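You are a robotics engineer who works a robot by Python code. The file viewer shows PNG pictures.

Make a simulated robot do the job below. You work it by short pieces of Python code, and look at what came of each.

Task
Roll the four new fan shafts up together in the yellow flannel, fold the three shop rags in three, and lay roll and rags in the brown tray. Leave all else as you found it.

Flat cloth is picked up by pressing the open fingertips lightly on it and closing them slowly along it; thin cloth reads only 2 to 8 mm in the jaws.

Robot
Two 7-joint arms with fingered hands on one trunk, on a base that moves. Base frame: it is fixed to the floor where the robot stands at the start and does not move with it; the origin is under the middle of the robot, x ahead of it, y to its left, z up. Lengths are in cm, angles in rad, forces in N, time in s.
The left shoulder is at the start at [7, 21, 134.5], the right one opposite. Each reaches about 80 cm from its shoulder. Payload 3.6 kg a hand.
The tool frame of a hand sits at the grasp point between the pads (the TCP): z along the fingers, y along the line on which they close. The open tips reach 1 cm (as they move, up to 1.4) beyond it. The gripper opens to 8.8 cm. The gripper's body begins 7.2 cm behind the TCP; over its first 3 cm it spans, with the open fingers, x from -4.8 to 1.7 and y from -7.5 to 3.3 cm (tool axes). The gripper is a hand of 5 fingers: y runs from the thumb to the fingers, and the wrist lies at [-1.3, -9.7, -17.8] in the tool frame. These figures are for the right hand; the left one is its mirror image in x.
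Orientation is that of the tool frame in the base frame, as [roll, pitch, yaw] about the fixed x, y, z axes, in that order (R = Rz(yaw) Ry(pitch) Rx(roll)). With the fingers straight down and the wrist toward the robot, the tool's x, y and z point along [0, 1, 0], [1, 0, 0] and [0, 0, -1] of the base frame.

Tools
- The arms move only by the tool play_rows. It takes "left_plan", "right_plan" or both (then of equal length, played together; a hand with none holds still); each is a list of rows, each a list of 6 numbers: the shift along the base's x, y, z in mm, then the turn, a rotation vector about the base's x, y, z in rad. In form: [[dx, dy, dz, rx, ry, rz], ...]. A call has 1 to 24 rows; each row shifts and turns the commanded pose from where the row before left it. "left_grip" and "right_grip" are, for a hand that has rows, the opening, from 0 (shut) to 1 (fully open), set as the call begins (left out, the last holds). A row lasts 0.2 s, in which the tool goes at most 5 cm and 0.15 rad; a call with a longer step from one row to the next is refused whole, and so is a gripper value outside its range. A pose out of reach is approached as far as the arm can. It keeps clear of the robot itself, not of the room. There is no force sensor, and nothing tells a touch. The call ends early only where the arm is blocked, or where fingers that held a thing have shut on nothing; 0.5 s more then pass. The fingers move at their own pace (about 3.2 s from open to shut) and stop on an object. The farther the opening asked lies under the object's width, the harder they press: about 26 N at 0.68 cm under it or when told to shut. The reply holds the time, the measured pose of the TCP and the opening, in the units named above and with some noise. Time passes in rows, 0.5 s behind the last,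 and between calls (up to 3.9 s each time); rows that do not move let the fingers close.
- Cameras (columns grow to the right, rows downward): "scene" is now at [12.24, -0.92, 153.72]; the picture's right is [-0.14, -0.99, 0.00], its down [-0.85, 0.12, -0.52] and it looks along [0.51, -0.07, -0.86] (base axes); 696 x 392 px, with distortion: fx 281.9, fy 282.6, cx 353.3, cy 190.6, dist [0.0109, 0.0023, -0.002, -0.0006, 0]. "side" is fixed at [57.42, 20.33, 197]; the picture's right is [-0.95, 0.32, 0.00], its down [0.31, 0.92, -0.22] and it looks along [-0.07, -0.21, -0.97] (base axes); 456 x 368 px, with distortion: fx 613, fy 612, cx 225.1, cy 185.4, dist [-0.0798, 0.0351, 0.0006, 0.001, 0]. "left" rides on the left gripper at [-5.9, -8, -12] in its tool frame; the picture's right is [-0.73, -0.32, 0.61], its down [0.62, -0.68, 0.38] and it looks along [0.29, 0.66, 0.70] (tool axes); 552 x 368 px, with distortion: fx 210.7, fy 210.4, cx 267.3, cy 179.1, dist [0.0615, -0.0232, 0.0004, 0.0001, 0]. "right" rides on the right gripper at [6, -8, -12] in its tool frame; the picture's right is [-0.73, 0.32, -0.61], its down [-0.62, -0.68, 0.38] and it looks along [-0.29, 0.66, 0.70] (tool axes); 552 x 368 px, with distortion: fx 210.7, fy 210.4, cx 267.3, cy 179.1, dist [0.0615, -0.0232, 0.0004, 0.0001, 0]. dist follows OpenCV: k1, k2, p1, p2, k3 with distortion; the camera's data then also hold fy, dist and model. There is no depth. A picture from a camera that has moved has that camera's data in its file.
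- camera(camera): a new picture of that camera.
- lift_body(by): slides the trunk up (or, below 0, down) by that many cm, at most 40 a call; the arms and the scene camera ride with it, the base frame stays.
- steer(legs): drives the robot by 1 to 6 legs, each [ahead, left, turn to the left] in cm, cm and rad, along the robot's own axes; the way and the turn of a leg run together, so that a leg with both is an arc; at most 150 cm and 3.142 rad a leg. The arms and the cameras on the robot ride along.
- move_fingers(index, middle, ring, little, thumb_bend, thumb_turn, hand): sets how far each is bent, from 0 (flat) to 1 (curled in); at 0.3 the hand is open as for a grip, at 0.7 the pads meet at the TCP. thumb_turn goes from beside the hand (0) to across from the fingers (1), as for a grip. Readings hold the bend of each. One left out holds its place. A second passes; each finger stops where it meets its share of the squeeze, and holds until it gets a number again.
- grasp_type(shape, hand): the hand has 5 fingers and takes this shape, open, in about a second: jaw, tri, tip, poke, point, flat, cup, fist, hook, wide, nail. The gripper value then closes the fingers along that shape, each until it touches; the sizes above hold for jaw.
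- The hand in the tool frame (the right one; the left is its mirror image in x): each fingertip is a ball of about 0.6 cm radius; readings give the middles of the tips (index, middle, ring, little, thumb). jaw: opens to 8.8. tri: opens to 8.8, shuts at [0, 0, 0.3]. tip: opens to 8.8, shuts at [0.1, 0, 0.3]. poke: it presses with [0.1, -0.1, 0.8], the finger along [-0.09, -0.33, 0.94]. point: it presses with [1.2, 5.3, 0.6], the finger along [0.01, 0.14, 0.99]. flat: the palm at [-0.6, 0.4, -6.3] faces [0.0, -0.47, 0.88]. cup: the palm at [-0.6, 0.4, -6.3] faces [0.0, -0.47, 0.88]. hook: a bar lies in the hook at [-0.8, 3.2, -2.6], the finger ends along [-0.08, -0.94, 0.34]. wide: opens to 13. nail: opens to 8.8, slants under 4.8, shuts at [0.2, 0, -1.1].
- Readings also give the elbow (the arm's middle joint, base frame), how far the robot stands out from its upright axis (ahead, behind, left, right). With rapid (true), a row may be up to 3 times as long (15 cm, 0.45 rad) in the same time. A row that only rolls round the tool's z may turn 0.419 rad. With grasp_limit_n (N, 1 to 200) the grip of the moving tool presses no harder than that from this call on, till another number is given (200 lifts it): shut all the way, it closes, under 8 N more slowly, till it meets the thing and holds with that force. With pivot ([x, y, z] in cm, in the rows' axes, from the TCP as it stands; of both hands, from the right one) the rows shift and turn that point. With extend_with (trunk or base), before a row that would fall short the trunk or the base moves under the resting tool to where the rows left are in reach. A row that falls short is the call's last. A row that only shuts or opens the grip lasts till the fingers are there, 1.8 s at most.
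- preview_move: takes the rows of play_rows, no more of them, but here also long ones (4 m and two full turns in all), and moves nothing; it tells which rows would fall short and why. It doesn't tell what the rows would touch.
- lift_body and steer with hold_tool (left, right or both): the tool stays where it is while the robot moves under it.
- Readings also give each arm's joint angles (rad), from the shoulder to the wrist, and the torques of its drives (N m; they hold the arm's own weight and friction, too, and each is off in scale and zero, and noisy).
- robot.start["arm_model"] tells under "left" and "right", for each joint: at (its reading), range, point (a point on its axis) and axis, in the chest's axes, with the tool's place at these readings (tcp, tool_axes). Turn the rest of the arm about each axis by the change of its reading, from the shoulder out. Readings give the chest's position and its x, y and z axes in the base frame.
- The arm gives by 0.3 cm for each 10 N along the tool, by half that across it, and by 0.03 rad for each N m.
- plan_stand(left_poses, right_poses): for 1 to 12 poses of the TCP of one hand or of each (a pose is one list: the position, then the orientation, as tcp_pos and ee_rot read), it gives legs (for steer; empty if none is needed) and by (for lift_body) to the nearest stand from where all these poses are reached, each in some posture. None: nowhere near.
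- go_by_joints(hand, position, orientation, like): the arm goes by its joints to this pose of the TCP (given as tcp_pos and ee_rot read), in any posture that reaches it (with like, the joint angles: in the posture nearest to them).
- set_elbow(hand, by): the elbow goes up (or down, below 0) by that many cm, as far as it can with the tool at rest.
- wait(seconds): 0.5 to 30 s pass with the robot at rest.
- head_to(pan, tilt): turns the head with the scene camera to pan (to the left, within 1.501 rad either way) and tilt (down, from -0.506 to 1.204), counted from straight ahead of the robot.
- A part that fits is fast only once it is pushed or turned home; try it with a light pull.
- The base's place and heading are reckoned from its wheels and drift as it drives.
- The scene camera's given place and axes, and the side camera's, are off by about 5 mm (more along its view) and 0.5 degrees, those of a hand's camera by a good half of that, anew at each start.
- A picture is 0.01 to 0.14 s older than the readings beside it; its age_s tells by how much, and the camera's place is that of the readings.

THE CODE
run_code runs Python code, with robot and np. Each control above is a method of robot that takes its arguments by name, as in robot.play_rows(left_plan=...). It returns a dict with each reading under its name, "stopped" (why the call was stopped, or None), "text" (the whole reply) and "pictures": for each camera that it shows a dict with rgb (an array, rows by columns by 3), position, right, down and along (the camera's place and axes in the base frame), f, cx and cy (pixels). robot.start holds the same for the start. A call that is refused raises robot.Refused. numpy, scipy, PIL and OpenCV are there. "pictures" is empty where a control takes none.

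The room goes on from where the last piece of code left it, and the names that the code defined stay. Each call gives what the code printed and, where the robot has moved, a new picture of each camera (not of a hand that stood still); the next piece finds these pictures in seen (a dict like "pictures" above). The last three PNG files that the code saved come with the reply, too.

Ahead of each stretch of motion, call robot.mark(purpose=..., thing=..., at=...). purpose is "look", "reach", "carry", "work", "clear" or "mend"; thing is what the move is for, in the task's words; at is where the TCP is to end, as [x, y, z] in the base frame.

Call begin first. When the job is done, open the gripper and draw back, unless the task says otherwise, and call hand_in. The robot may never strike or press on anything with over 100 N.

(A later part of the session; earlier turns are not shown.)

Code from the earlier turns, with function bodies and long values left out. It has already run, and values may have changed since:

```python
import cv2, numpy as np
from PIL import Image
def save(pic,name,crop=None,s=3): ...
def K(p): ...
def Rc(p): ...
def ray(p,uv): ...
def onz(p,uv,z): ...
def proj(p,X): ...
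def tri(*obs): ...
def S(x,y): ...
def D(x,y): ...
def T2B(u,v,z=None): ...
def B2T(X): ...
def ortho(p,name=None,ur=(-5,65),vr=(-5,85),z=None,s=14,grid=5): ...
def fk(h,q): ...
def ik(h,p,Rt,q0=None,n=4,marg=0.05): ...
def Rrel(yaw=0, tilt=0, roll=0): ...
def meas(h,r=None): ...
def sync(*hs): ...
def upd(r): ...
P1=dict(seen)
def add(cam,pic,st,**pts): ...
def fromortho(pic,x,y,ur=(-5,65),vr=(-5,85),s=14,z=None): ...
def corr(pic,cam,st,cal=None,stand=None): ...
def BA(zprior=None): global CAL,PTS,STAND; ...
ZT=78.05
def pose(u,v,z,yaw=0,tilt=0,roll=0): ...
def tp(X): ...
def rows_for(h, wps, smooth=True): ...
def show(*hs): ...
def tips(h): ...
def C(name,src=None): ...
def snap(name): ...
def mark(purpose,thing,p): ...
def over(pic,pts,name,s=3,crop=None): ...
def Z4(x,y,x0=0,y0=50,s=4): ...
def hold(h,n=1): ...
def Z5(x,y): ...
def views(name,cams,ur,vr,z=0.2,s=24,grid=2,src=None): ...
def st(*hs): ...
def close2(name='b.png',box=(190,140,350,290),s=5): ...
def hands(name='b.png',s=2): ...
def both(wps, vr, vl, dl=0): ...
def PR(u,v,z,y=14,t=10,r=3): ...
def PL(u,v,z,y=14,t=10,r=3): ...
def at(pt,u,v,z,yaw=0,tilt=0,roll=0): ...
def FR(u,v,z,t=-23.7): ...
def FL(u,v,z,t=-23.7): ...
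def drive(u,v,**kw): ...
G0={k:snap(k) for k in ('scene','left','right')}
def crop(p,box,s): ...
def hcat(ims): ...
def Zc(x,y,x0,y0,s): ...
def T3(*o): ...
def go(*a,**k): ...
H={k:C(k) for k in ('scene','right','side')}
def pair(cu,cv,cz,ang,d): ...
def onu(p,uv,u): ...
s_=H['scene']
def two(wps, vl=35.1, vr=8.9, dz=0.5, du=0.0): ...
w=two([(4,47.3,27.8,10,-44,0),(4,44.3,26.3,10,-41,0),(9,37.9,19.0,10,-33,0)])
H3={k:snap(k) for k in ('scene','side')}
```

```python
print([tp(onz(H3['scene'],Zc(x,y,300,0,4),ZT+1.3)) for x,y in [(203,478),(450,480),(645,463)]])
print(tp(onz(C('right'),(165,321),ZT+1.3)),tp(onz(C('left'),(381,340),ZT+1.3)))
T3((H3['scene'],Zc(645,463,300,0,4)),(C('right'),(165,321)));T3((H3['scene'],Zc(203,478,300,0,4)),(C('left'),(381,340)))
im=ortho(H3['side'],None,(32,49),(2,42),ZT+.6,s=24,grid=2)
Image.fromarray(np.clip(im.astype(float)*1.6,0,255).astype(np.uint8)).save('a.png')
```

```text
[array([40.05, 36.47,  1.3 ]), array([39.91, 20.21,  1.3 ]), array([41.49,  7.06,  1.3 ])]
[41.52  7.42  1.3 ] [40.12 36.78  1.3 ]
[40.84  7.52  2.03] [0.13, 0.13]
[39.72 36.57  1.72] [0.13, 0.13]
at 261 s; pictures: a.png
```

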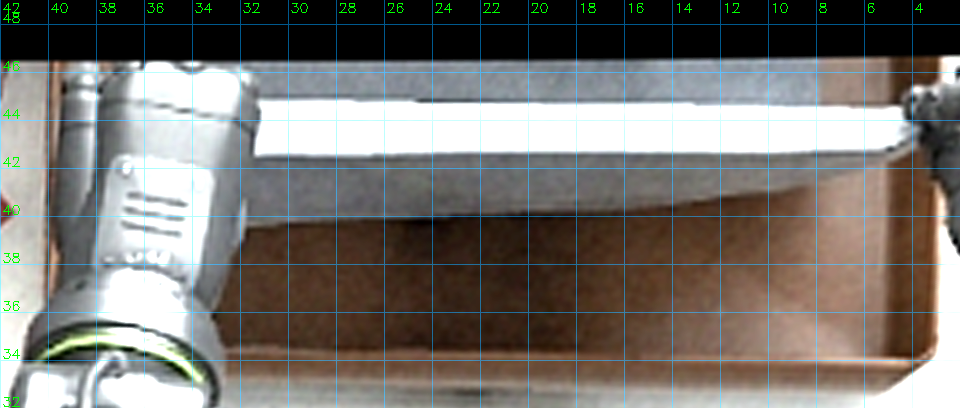

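```python
w=two([(3,40.6,18.7,10,-33,0),(4,44.0,15.9,10,-33,0),(7,49.9,10.1,10,-33,0)],du=-0.8);go(**w,preview=True);go(**w)
H3={k:snap(k) for k in ('scene','side','left','right')}
def bright(im,g=1.6): return np.clip(im.astype(float)*g,0,255).astype(np.uint8)
Image.fromarray(bright(np.vstack([ortho(H3[k],None,(32,54),(2,42),ZT+1.0,s=18,grid=2) for k in ('side','left','right')]))).save('a.png')
```

```text
every row is in reach
left fingertips at the last pose, as now bent (base frame): [[99.5, -0.1, 88.1], [100.1, 1.4, 88.0], [100.2, 2.8, 88.3], [100.2, 4.2, 89.2], [99.1, 0.8, 87.7]]
right fingertips at the last pose, as now bent (base frame): [[94.0, -24.4, 87.7], [93.5, -26.0, 87.5], [93.1, -27.3, 87.6], [92.6, -28.5, 88.8], [93.2, -24.9, 87.2]]
left tcp [49.04 35.12 10.22] err [-0.06  0.02 -0.13] rot [0.1 0.1 0. ] open 0.0 elbow [ 9. 57. 27.]
right tcp [49.87  8.96  9.72] err [-0.03  0.06 -0.13] rot [-0.1 -0.2 -0.4] open 0.0 elbow [ 3. -0. 23.]
at 265 s; pictures: scene, right, left, side, a.png
```

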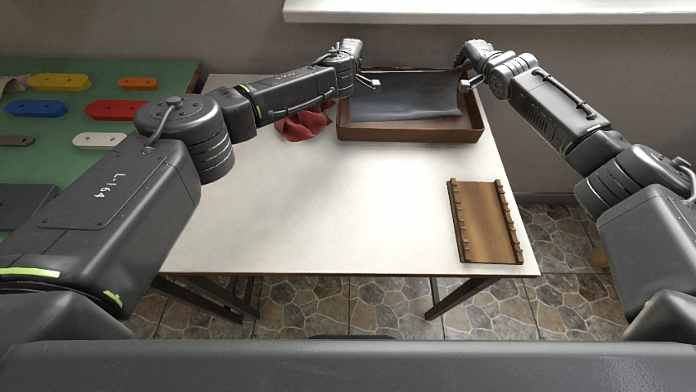

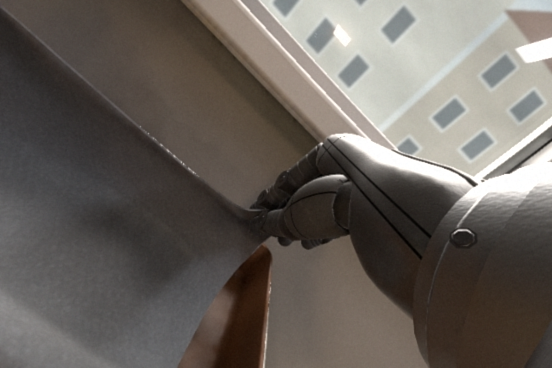

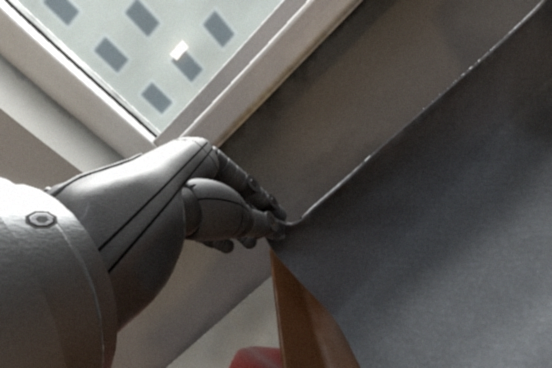

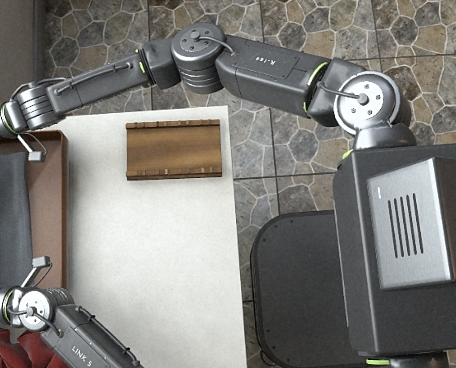

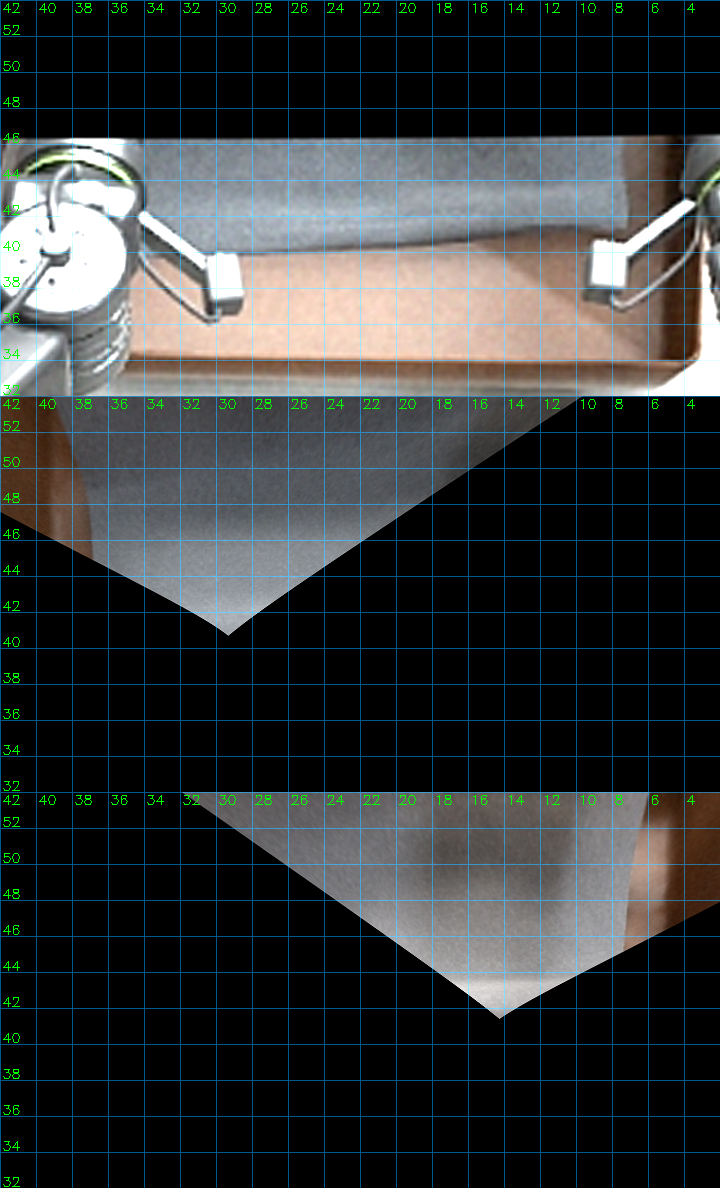

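```python
w=two([(5,46.3,6.3,12,-27,-8),(6,42.4,3.0,15,-16,-18)],du=-1.4,dz=0.1);go(**w,preview=True);go(**w);st()
H3={k:snap(k) for k in ('scene','side','left','right')}
Image.fromarray(bright(hcat([crop(H3['left'],(200,60,552,368),2),crop(H3['right'],(0,60,352,368),2)]),1.3)).save('a.png')
```

```text
every row is in reach
left fingertips at the last pose, as now bent (base frame): [[91.6, 2.1, 80.6], [92.2, 3.5, 80.9], [92.3, 4.7, 81.7], [92.4, 5.7, 83.1], [91.2, 3.1, 80.5]]
right fingertips at the last pose, as now bent (base frame): [[86.7, -22.6, 80.5], [86.2, -24.1, 80.9], [85.8, -25.3, 81.5], [85.6, -26.1, 83.1], [85.8, -23.1, 80.4]]
left tcp [40.94 35.07  2.96] err [-0.06 -0.03 -0.09] rot [ 0.  -0.2 -0.2] open 0.0 elbow [ 9. 57. 26.]
right tcp [42.18  9.09  2.93] err [-0.22  0.19 -0.02] rot [-0.1 -0.1 -0.2] open 0.0 elbow [ 0. -2. 20.]
left tips [[41.43, 34.53, 2.55], [41.5, 36.1, 2.86], [41.24, 37.27, 3.58], [41.15, 38.21, 5.05], [40.58, 35.38, 2.48]] tq [14.13, 0.33, 4.15, -1.18, -0.52, -0.63, -0.2]
right tips [[42.71, 9.71, 2.58], [42.51, 8.04, 2.75], [42.49, 6.73, 3.46], [42.5, 6.04, 5.08], [41.8, 8.88, 2.41]] tq [13.14, 5.96, 6.13, 1.1, -0.61, -0.21, -0.16]
at 267 s; pictures: scene, right, left, side, a.png
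```

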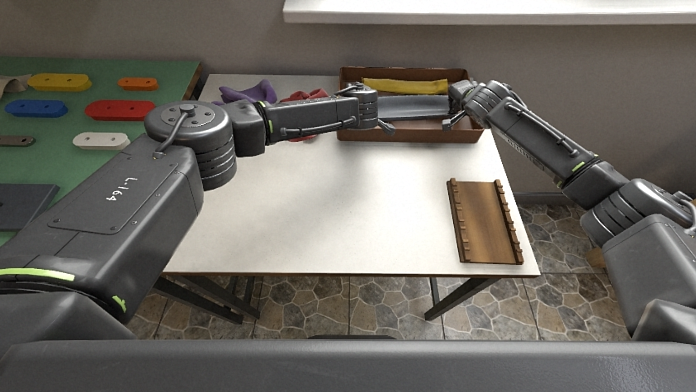

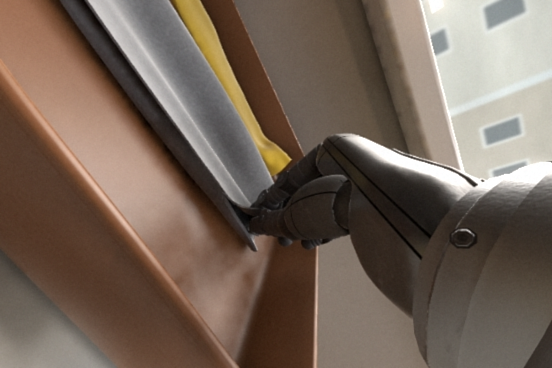

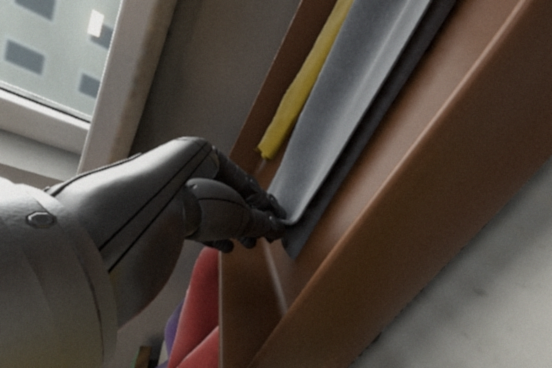

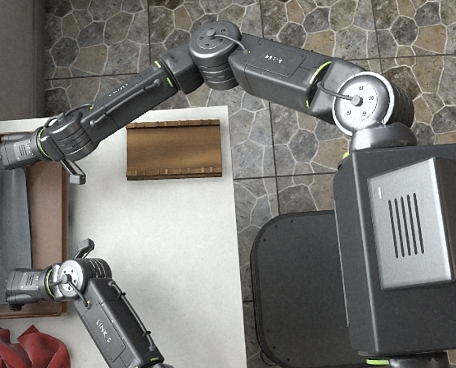

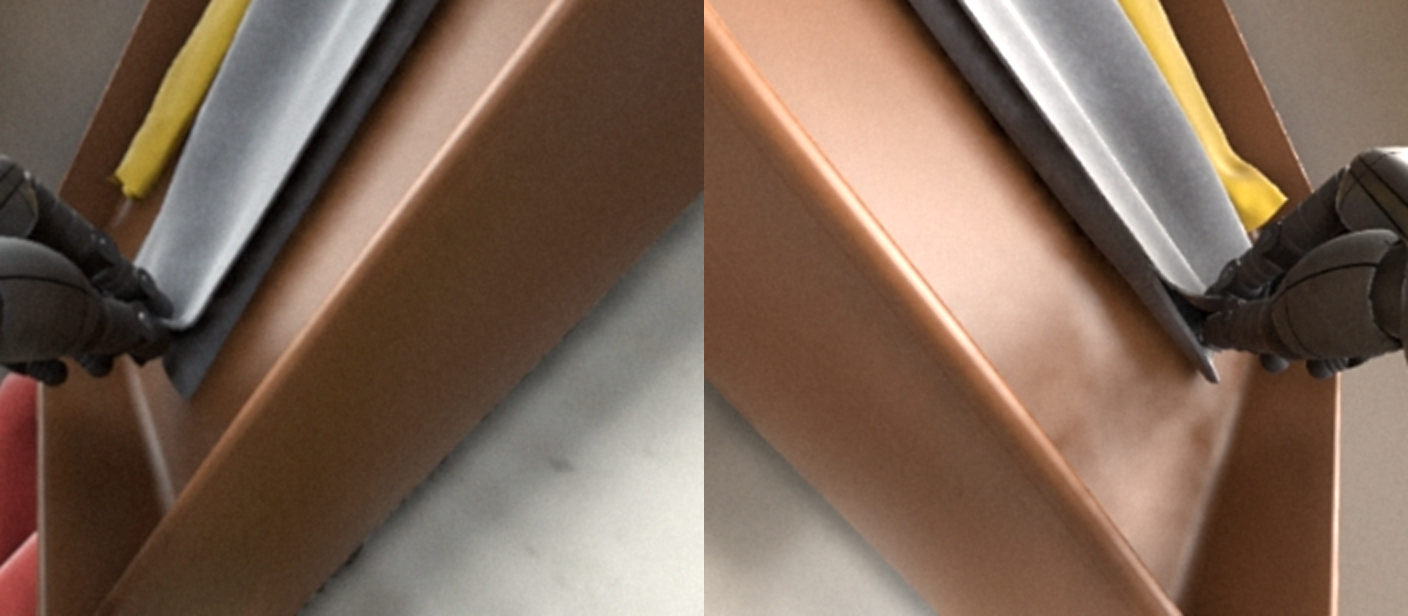

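```python
mark('clear','grey shop rag',pose(39,9.5,11))
w=two([(5,42.0,3.1,15,-16,-18)],du=-1.4,dz=0.1);go(**w,lg=2.2,rg=2.2,quiet=True)
go(left=[(3,PL(40.0,35.1,5.5,15,-16,-16)),(6,PL(36,38,13,8,-15,-3))],right=[(3,PR(41.4,8.9,5.5,15,-16,-16)),(6,PR(35,9,13,8,-15,-3))])
H3={k:snap(k) for k in ('scene','side','left','right')}
Image.fromarray(bright(hcat([crop(H3['left'],(200,60,552,368),2),crop(H3['right'],(0,60,352,368),2)]),1.3)).save('b.png')
Image.fromarray(bright(np.vstack([ortho(H3[k],None,(35,57),(2,42),ZT+1.2,s=18,grid=2) for k in ('side','left','right')]),1.3)).save('a.png')
```

```text
left tcp [35.93 38.03 12.89] err [-0.07  0.03 -0.11] rot [-0.1 -0.2 -0.1] open 2.09 elbow [ 8. 66. 30.]
right tcp [34.92  9.12 12.97] err [-0.08  0.12 -0.03] rot [-0.3 -0.  -0.1] open 2.02 elbow [-4. -9. 24.]
at 273 s; pictures: scene, right, left, side, b.png, a.png
```

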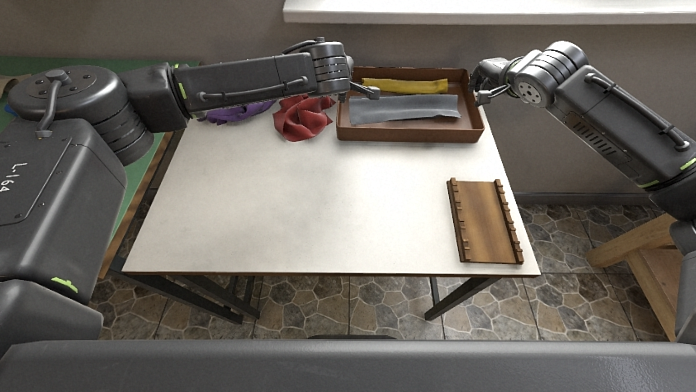

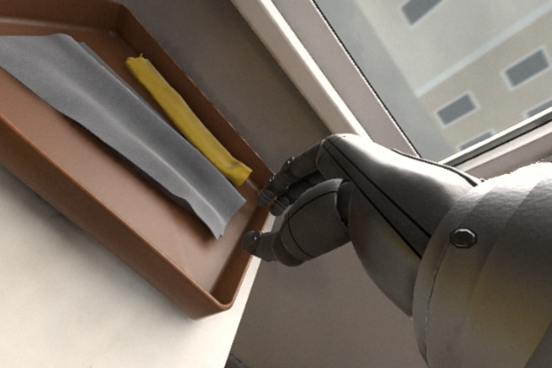

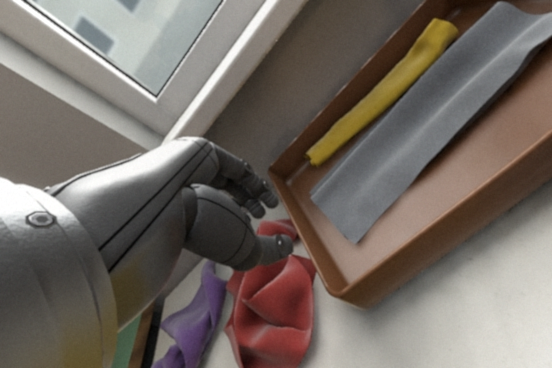

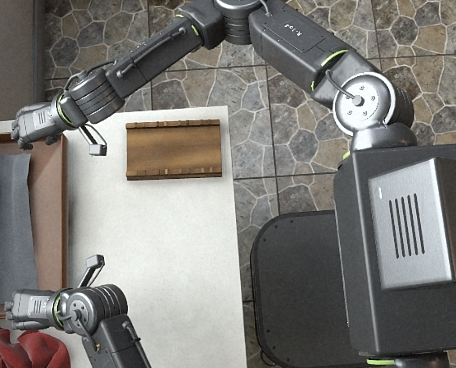

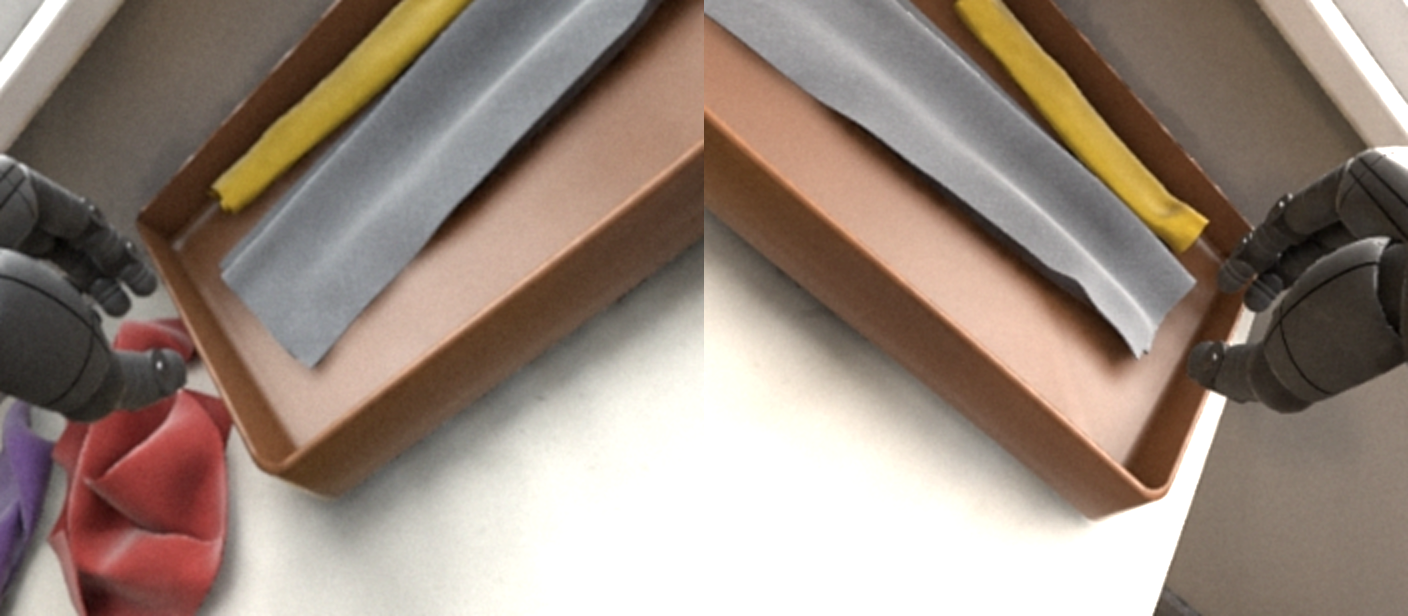

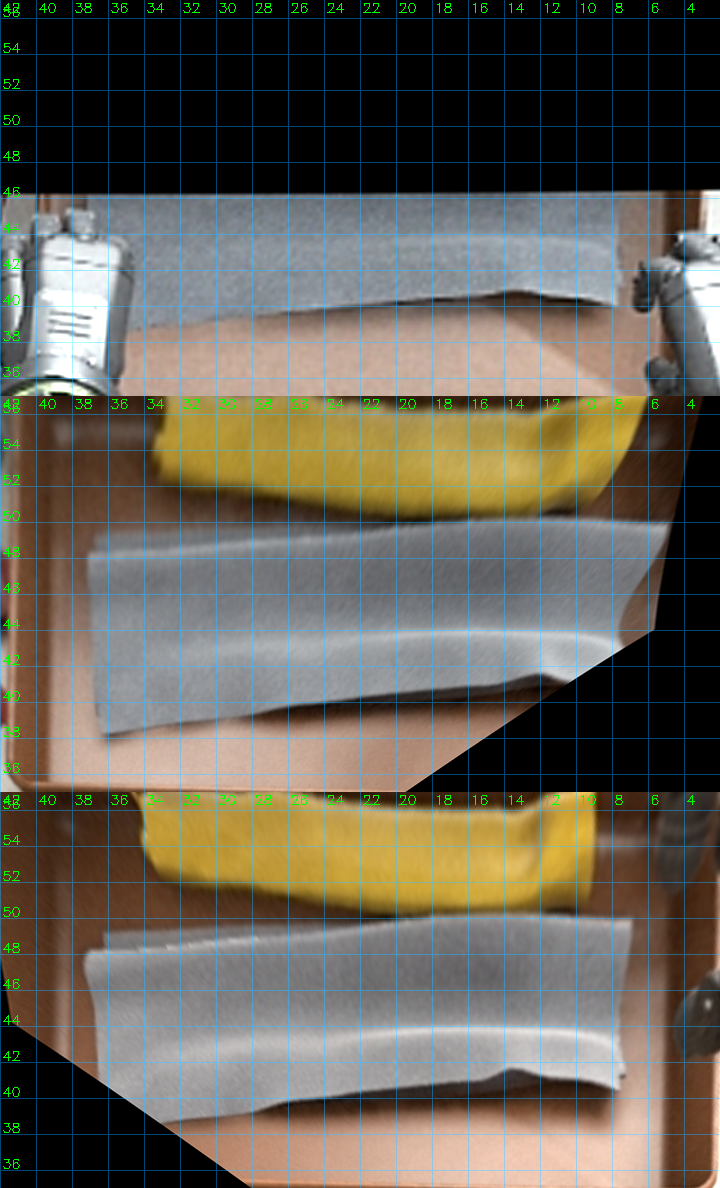

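```python
Rr={k:C(k) for k in ('scene','left','side')}
Image.fromarray(bright(hcat([crop(Rr['left'],(205,210,335,368),6),crop(G0['left'],(235,80,345,200),8)]),1.3)).save('a.png')
Image.fromarray(bright(hcat([crop(G0['scene'],(245,105,330,185),10),crop(corr(P1['left'],'left',1),(260,85,365,205),7)]),1.3)).save('b.png')
```

```text
at 273 s; pictures: a.png, b.png
```

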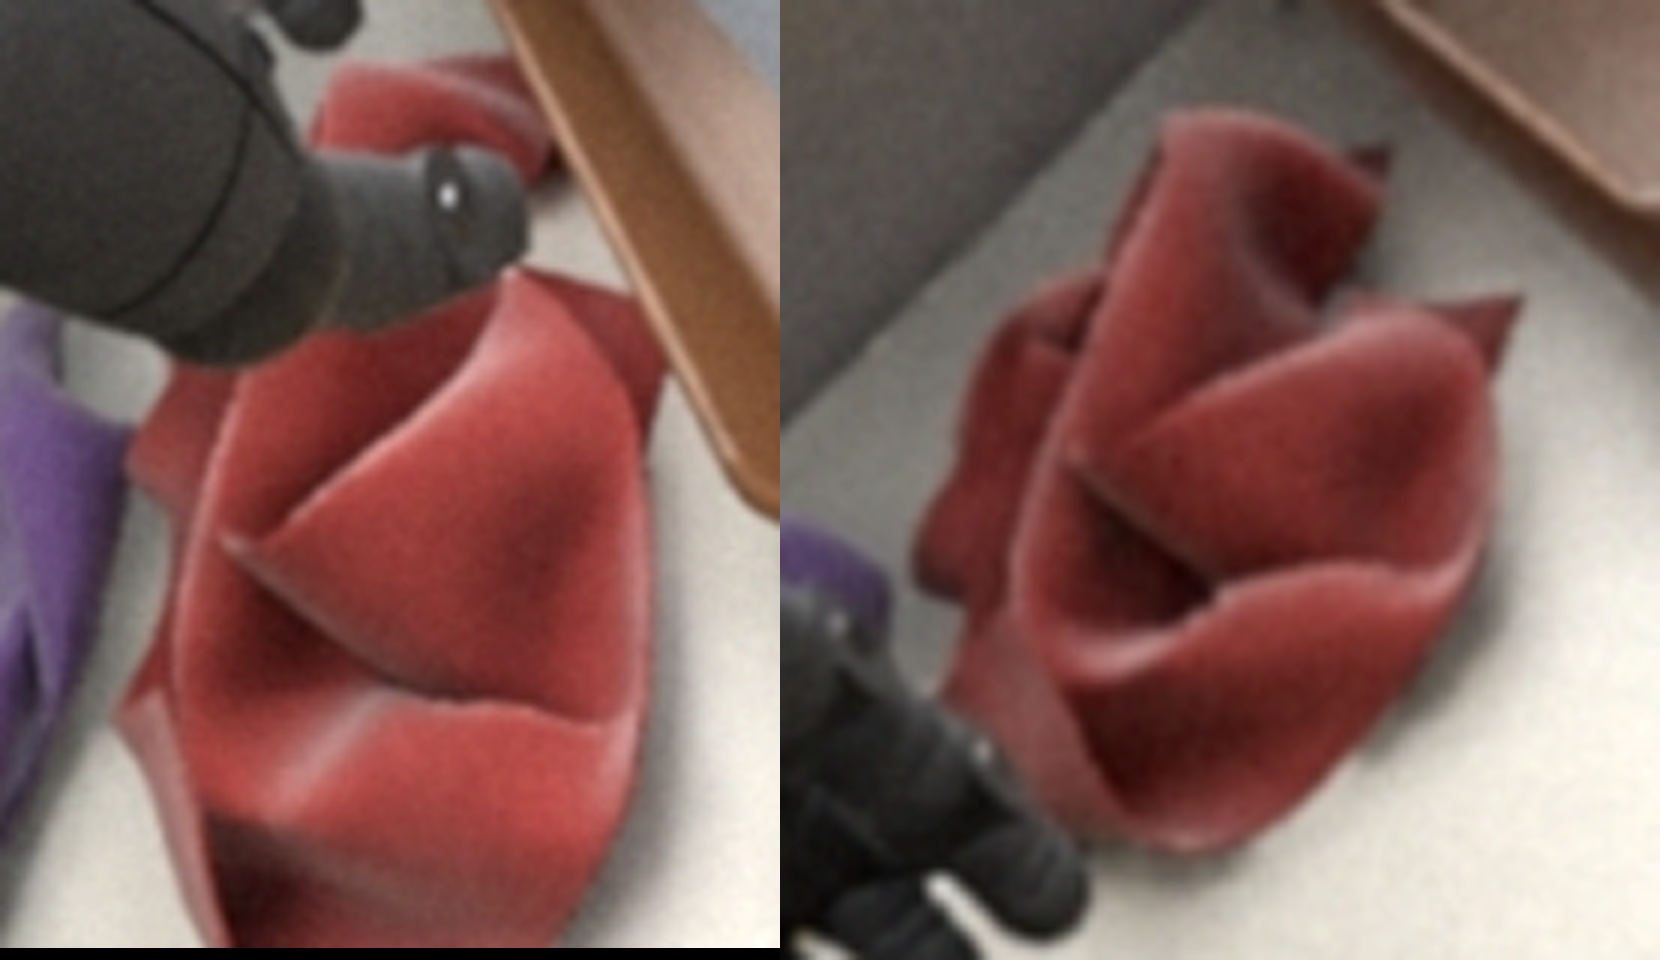

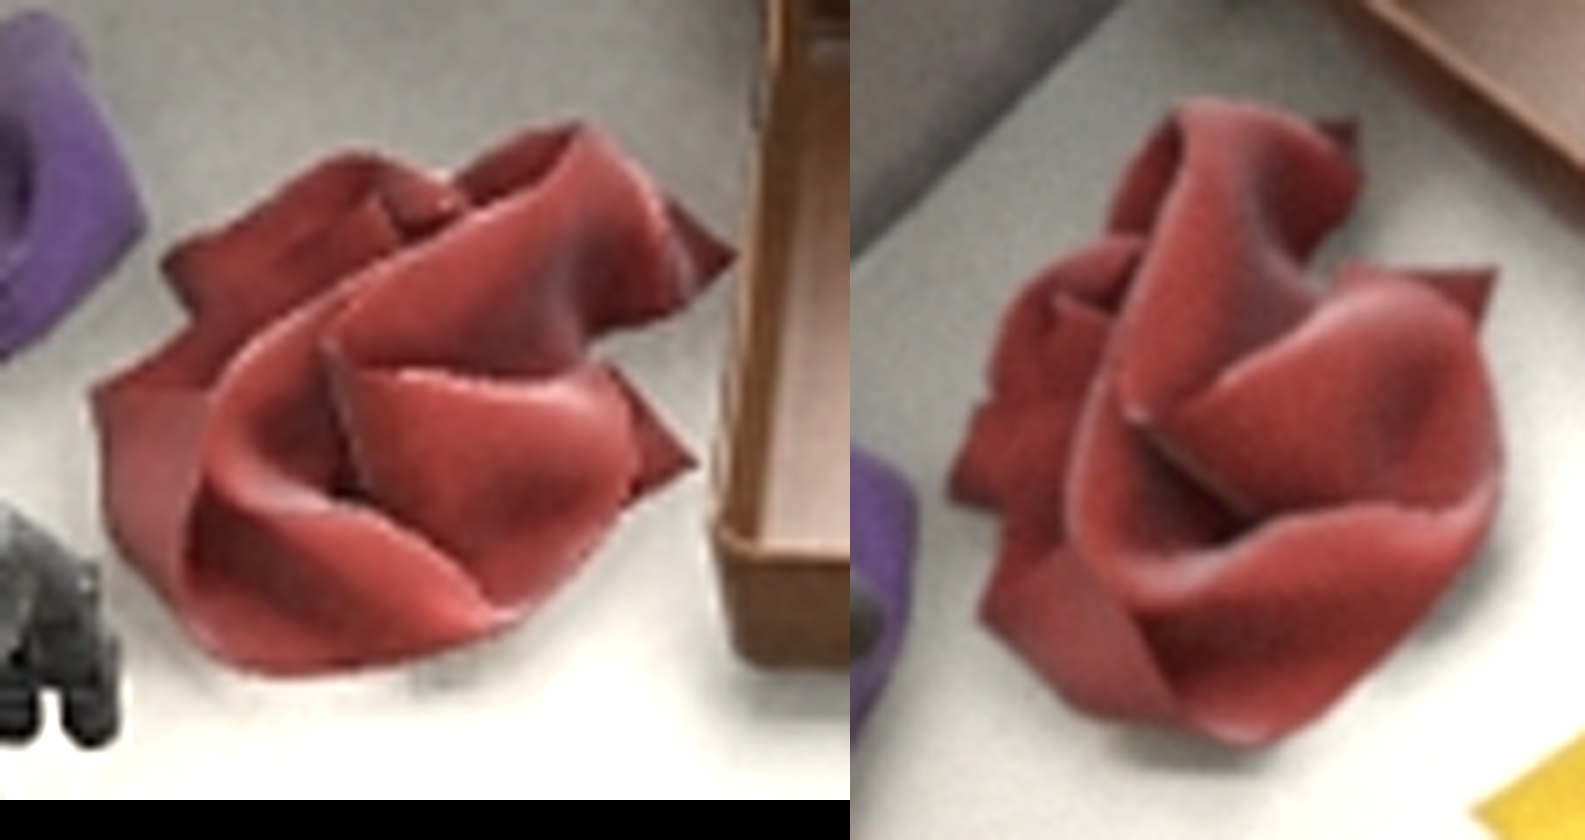

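```python
p1l=corr(P1['left'],'left',1)
T3((Rr['left'],Zc(222,538,205,210,6)),(G0['left'],Zc(1062-780,458,235,80,8)),(G0['scene'],Zc(328,342,245,105,10)),(p1l,Zc(1122-850,405,260,85,7)))
T3((Rr['left'],Zc(400,425,205,210,6)),(G0['scene'],Zc(470,378,245,105,10)))
T3((Rr['left'],Zc(400,425,205,210,6)),(p1l,Zc(1270-850,345,260,85,7)))
T3((Rr['left'],Zc(450,705,205,210,6)),(G0['scene'],Zc(370,520,245,105,10)),(p1l,Zc(1290-850,515,260,85,7)))
```

```text
[40.09 50.13  5.12] [0.25, 0.13, 0.15, 0.26]
[40.89 46.94  2.76] [0.08, 0.08]
[40.54 46.65  3.14] [0.05, 0.05]
[37.16 49.    1.37] [0.47, 0.37, 0.26]
at 273 s; pictures: none, as the robot has not moved
```

```python
mark('reach','red shop rag',pose(39.6,49.1,4.1))
w=dict(left=[(9,PL(39.0,48.7,8.5,-25,-10,0))],right=[(9,PR(30,14,18,5,-10,30))])
go(**w,preview=True);go(**w,lg=3.2,rg=4.8)
l_=snap('left');over(l_,[T2B(40.09,50.13,ZT+5.12)],'a.png',4,(150,130,420,368))
```

```text
every row is in reach
left fingertips at the last pose, as now bent (base frame): [[94.7, 16.2, 86.4], [94.5, 17.5, 86.4], [94.2, 18.9, 86.7], [93.9, 20.2, 87.8], [91.2, 16.0, 85.8]]
right fingertips at the last pose, as now bent (base frame): [[77.1, -14.6, 96.2], [77.1, -15.8, 95.5], [77.0, -17.3, 95.2], [76.8, -18.9, 95.5], [73.8, -14.5, 95.4]]
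left tcp [38.91 48.81  8.41] err [-0.09  0.11 -0.09] rot [ 0.2 -0.1 -0. ] open 3.24 elbow [ 8. 67. 30.]
right tcp [29.95 14.11 17.99] err [-0.05  0.11 -0.01] rot [-0.2 -0.1 -0.2] open 4.86 elbow [ -7. -11.  25.]
at 275 s; pictures: scene, right, left, side, a.png
```

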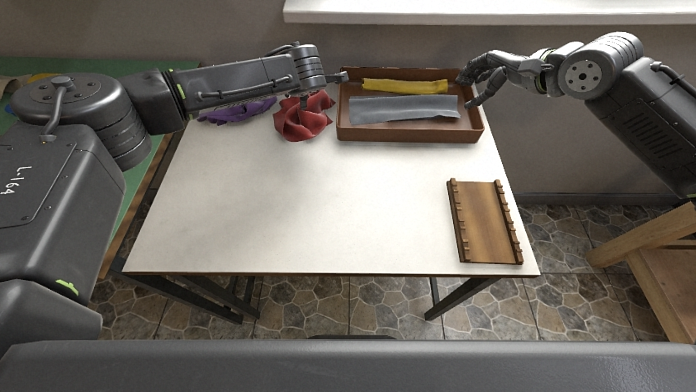

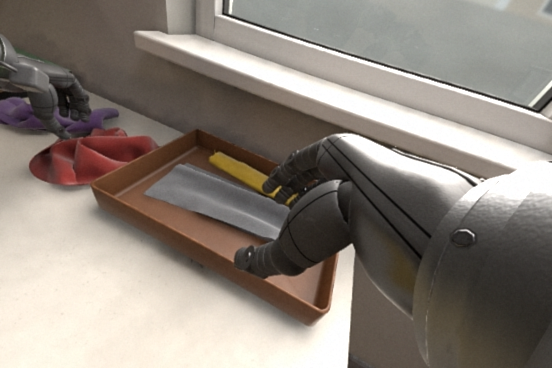

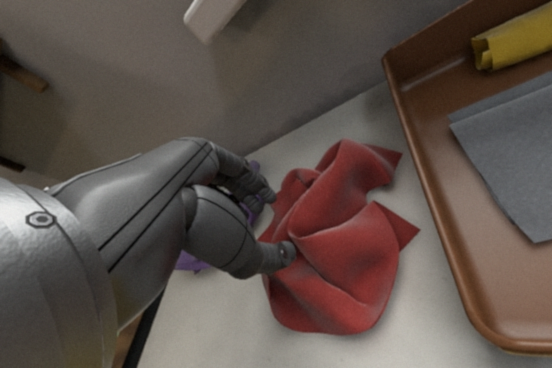

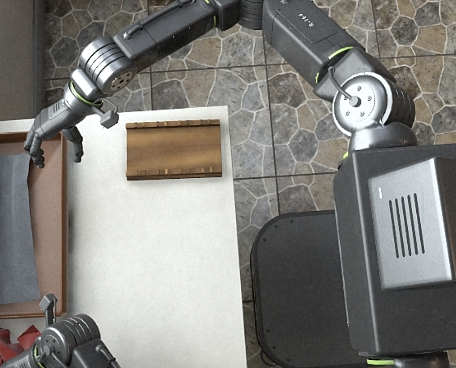

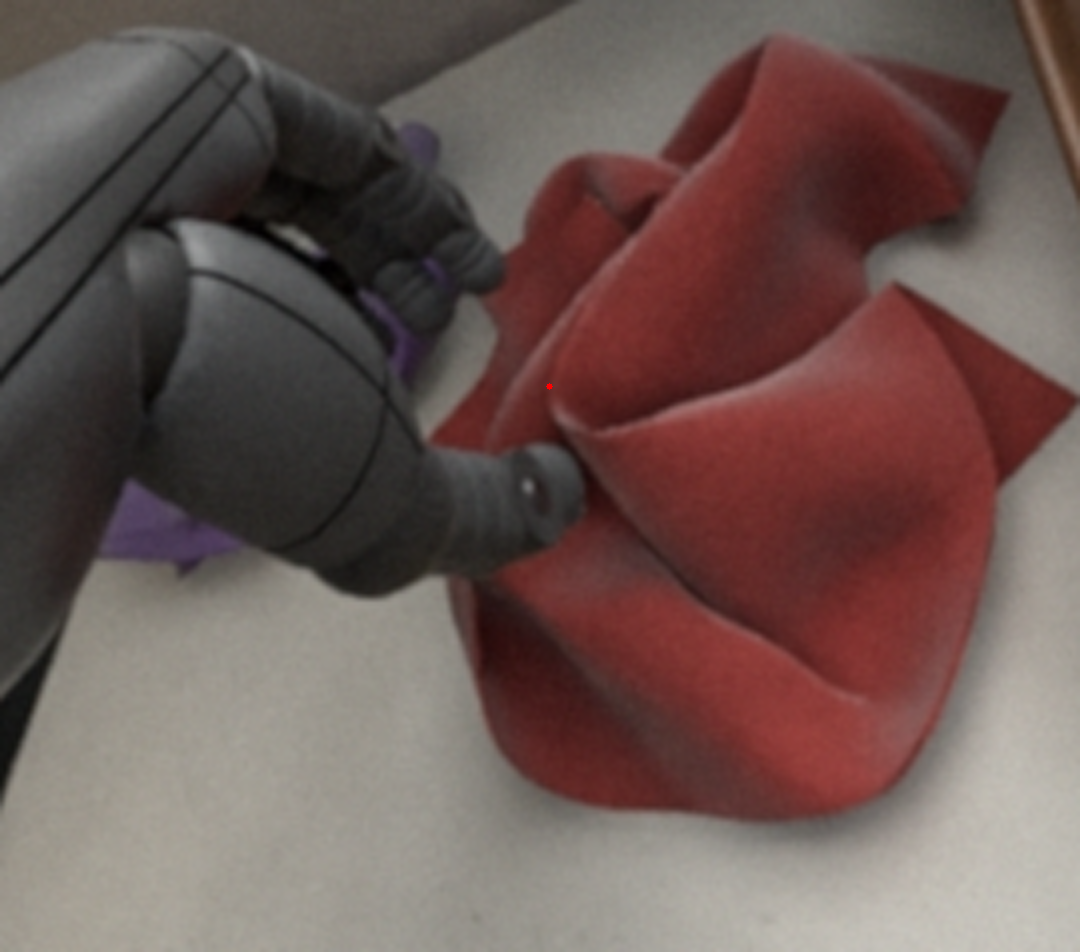

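```python
c=T3((l_,Zc(560,412,150,130,4)),(Rr['left'],Zc(222,538,205,210,6)),(G0['scene'],Zc(328,342,245,105,10)))
go(left=[(5,PL(c[0]-.5,c[1]-.8,c[2]-1.0,-25,-10,0))])
go(left=hold('left',6),lg=0,grasp_limit_n=7);st('left')
mark('work','red shop rag',pose(27,42,38))
go(left=[(7,PL(36,49,16,-12,-22,0))])
save(snap('left'),'a.png',(130,120,450,368),3)
```

```text
[39.48 49.7   5.43] [0.19, 0.05, 0.22]
left tcp [38.94 48.97  4.33] err [-0.04  0.07 -0.1 ] rot [ 0.2 -0.1 -0. ] open 3.24 elbow [ 8. 66. 29.]
left tcp [38.92 48.95  4.31] err [-0.06  0.05 -0.12] rot [ 0.2 -0.1 -0. ] open 0.0 elbow [ 8. 66. 29.]
left tips [[39.3, 48.65, 4.01], [38.29, 49.7, 3.94], [37.9, 51.0, 4.4], [37.25, 52.14, 5.3], [38.31, 48.79, 3.8]] tq [14.13, -0.17, 5.01, -0.11, -0.52, 0.03, 0.03]
left tcp [35.88 49.08 15.88] err [-0.12  0.08 -0.12] rot [0.2 0.1 0.2] open 0.0 elbow [ 6. 72. 34.]
at 282 s; pictures: scene, left, side, a.png
```

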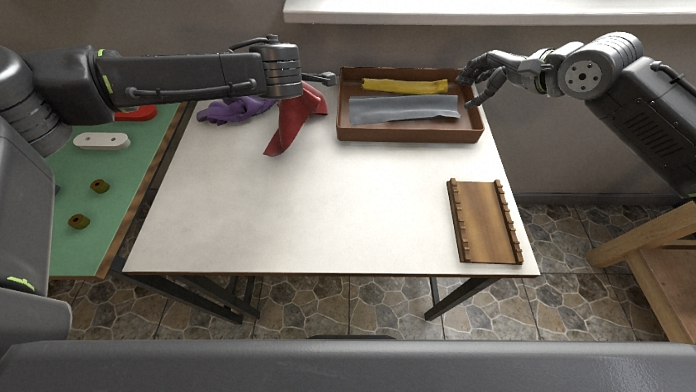

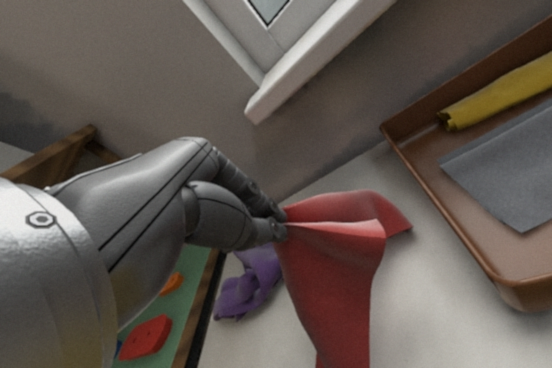

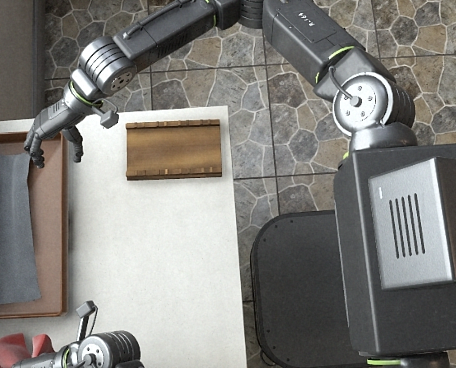

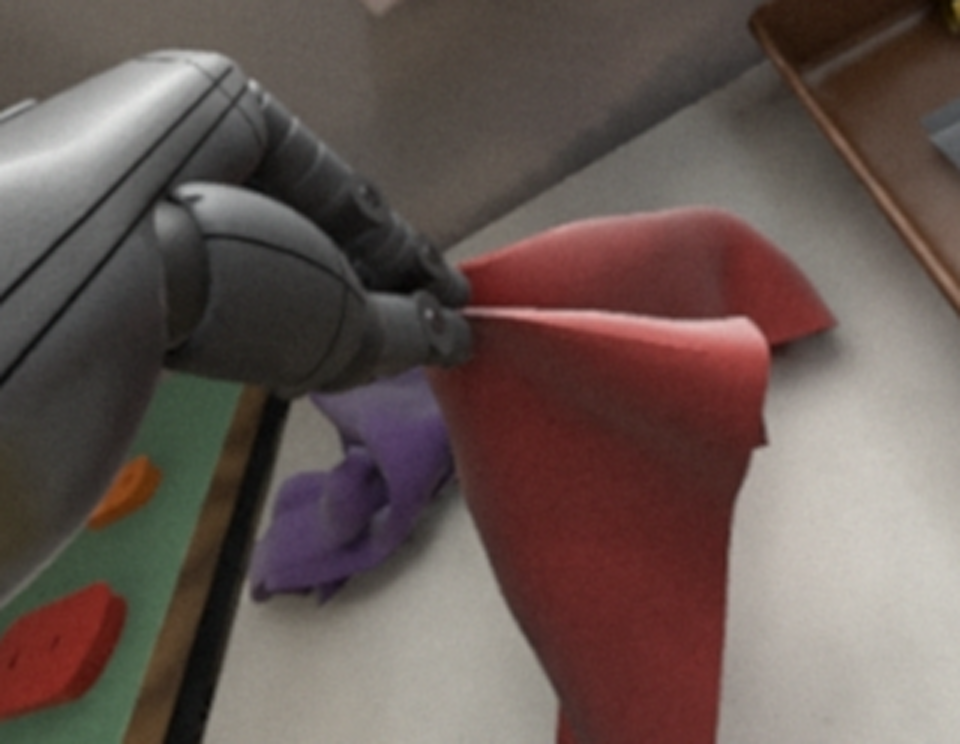

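```python
show()
a=snap('scene'); b=snap('side'); c=snap('left'); d=snap('right')
from PIL import Image
Image.fromarray(a['rgb']).resize((1392,784),Image.LANCZOS).save('a.png')
Image.fromarray(b['rgb']).resize((912,736),Image.LANCZOS).save('b.png')
Image.fromarray(np.hstack([c['rgb'],d['rgb']])).resize((1656,552),Image.LANCZOS).save('c.png')
```

```text
left tcp [35.88 49.08 15.88] err [-0.12  0.08 -0.12] rot [0.2 0.1 0.2] open 0.0 elbow [ 6. 72. 34.]
right tcp [29.96 14.12 17.99] err [-0.04  0.12 -0.01] rot [-0.3 -0.1 -0.2] open 4.86 elbow [ -7. -11.  25.]
at 283 s; pictures: a.png, b.png, c.png
```

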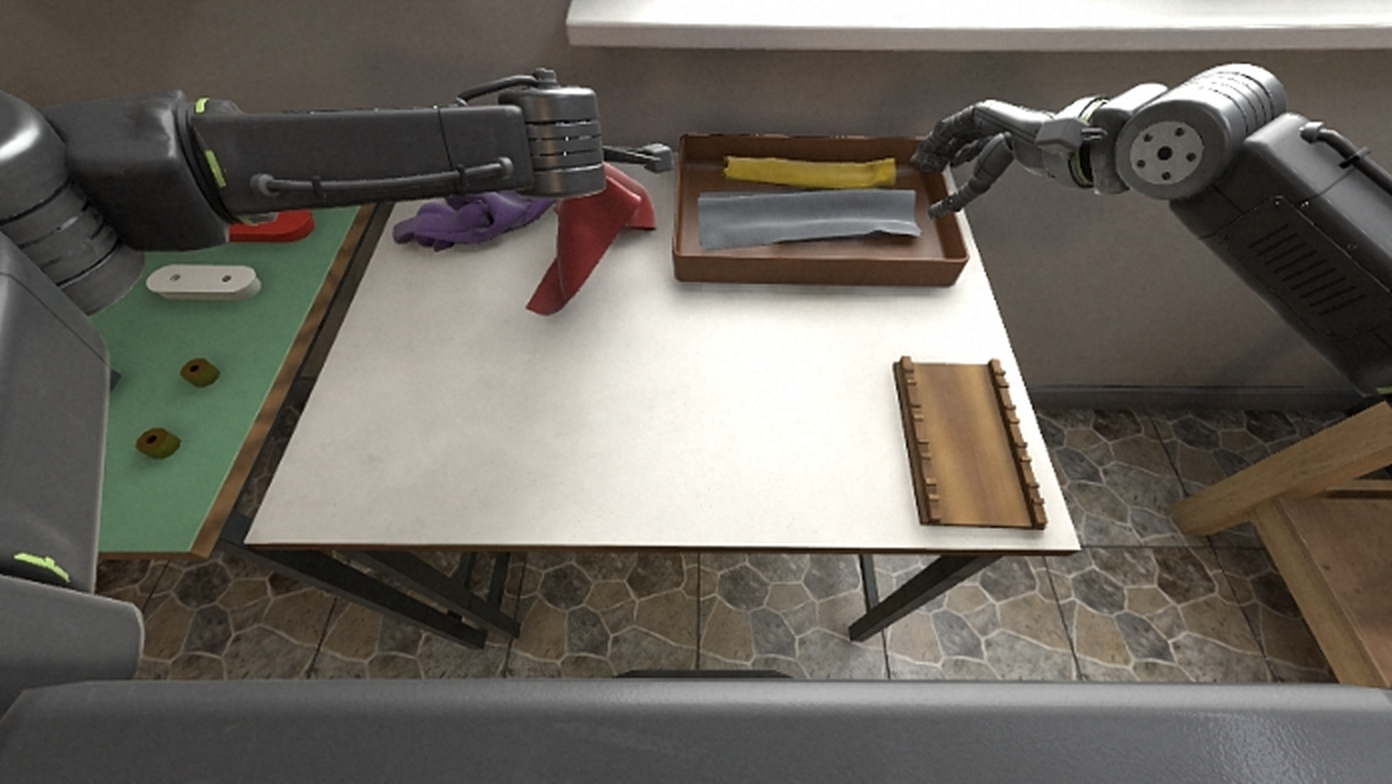

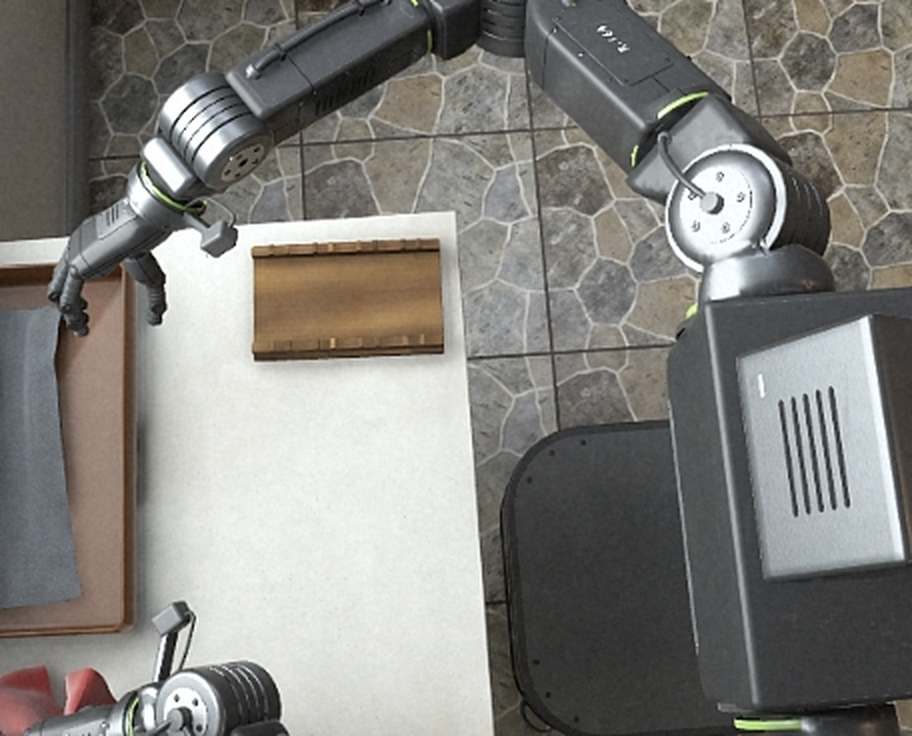

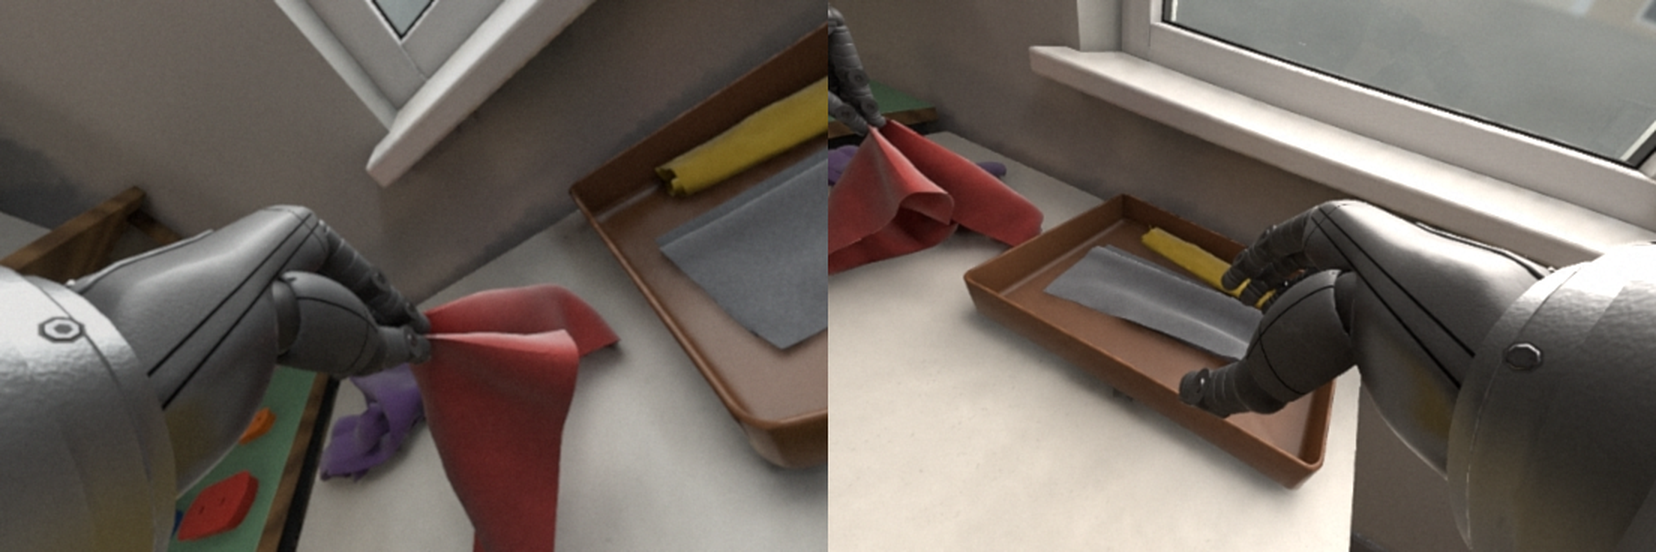

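```python
for z in (38,42,45):
    r=go(left=[(6,PL(32,47,29,8,-36,0)),(7,PL(27,44,z,28,-50,0))],right=[(13,PR(24,15,20,0,0,85))],preview=True)
    print(z, r['text'][:600] if isinstance(r,dict) else r)
```

```text
every row is in reach
left fingertips at the last pose, as now bent (base frame): [[80.0, 14.3, 115.9], [80.7, 15.5, 115.6], [81.6, 16.6, 115.9], [82.0, 18.0, 116.6], [80.1, 15.0, 115.2]]
right fingertips at the last pose, as now bent (base frame): [[72.9, -12.8, 98.5], [72.8, -12.9, 97.1], [72.7, -13.5, 95.7], [72.6, -14.6, 94.6], [66.9, -11.4, 98.0]]
38 every row is in reach
left fingertips at the last pose, as now bent (base frame): [[80.0, 14.3, 115.9], [80.7, 15.5, 115.6], [81.6, 16.6, 115.9], [82.0, 18.0, 116.6], [80.1, 15.0, 115.2]]
right fingertips at the last pose, as now bent (base frame): [[72.9, -12.8, 98.5], [72.8, -12.9, 97.1], [72.7, -13.5, 95.7], [72.6, -14.6, 94.6], [66.9, -11.4, 98.0]]
every row is in reach
left fingertips at the last pose, as now bent (base frame): [[80.0, 14.3, 119.8], [80.7, 15.5, 119.5], [81.6, 16.6, 119.9], [82.0, 18.0, 120.6], [80.1, 15.0, 119.2]]
right fingertips at the last pose, as now bent (base frame): [[72.9, -12.8, 98.5], [72.8, -12.9, 97.1], [72.7, -13.5, 95.7], [72.6, -14.6, 94.6], [66.9, -11.4, 98.0]]
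42 every row is in reach
left fingertips at the last pose, as now bent (base frame): [[80.0, 14.3, 119.8], [80.7, 15.5, 119.5], [81.6, 16.6, 119.9], [82.0, 18.0, 120.6], [80.1, 15.0, 119.2]]
right fingertips at the last pose, as now bent (base frame): [[72.9, -12.8, 98.5], [72.8, -12.9, 97.1], [72.7, -13.5, 95.7], [72.6, -14.6, 94.6], [66.9, -11.4, 98.0]]
every row is in reach
left fingertips at the last pose, as now bent (base frame): [[80.0, 14.3, 122.9], [80.7, 15.5, 122.6], [81.6, 16.6, 122.9], [82.0, 18.0, 123.6], [80.1, 15.0, 122.2]]
right fingertips at the last pose, as now bent (base frame): [[72.9, -12.8, 98.5], [72.8, -12.9, 97.1], [72.7, -13.5, 95.7], [72.6, -14.6, 94.6], [66.9, -11.4, 98.0]]
45 every row is in reach
left fingertips at the last pose, as now bent (base frame): [[80.0, 14.3, 122.9], [80.7, 15.5, 122.6], [81.6, 16.6, 122.9], [82.0, 18.0, 123.6], [80.1, 15.0, 122.2]]
right fingertips at the last pose, as now bent (base frame): [[72.9, -12.8, 98.5], [72.8, -12.9, 97.1], [72.7, -13.5, 95.7], [72.6, -14.6, 94.6], [66.9, -11.4, 98.0]]
at 283 s; pictures: scene, side
```

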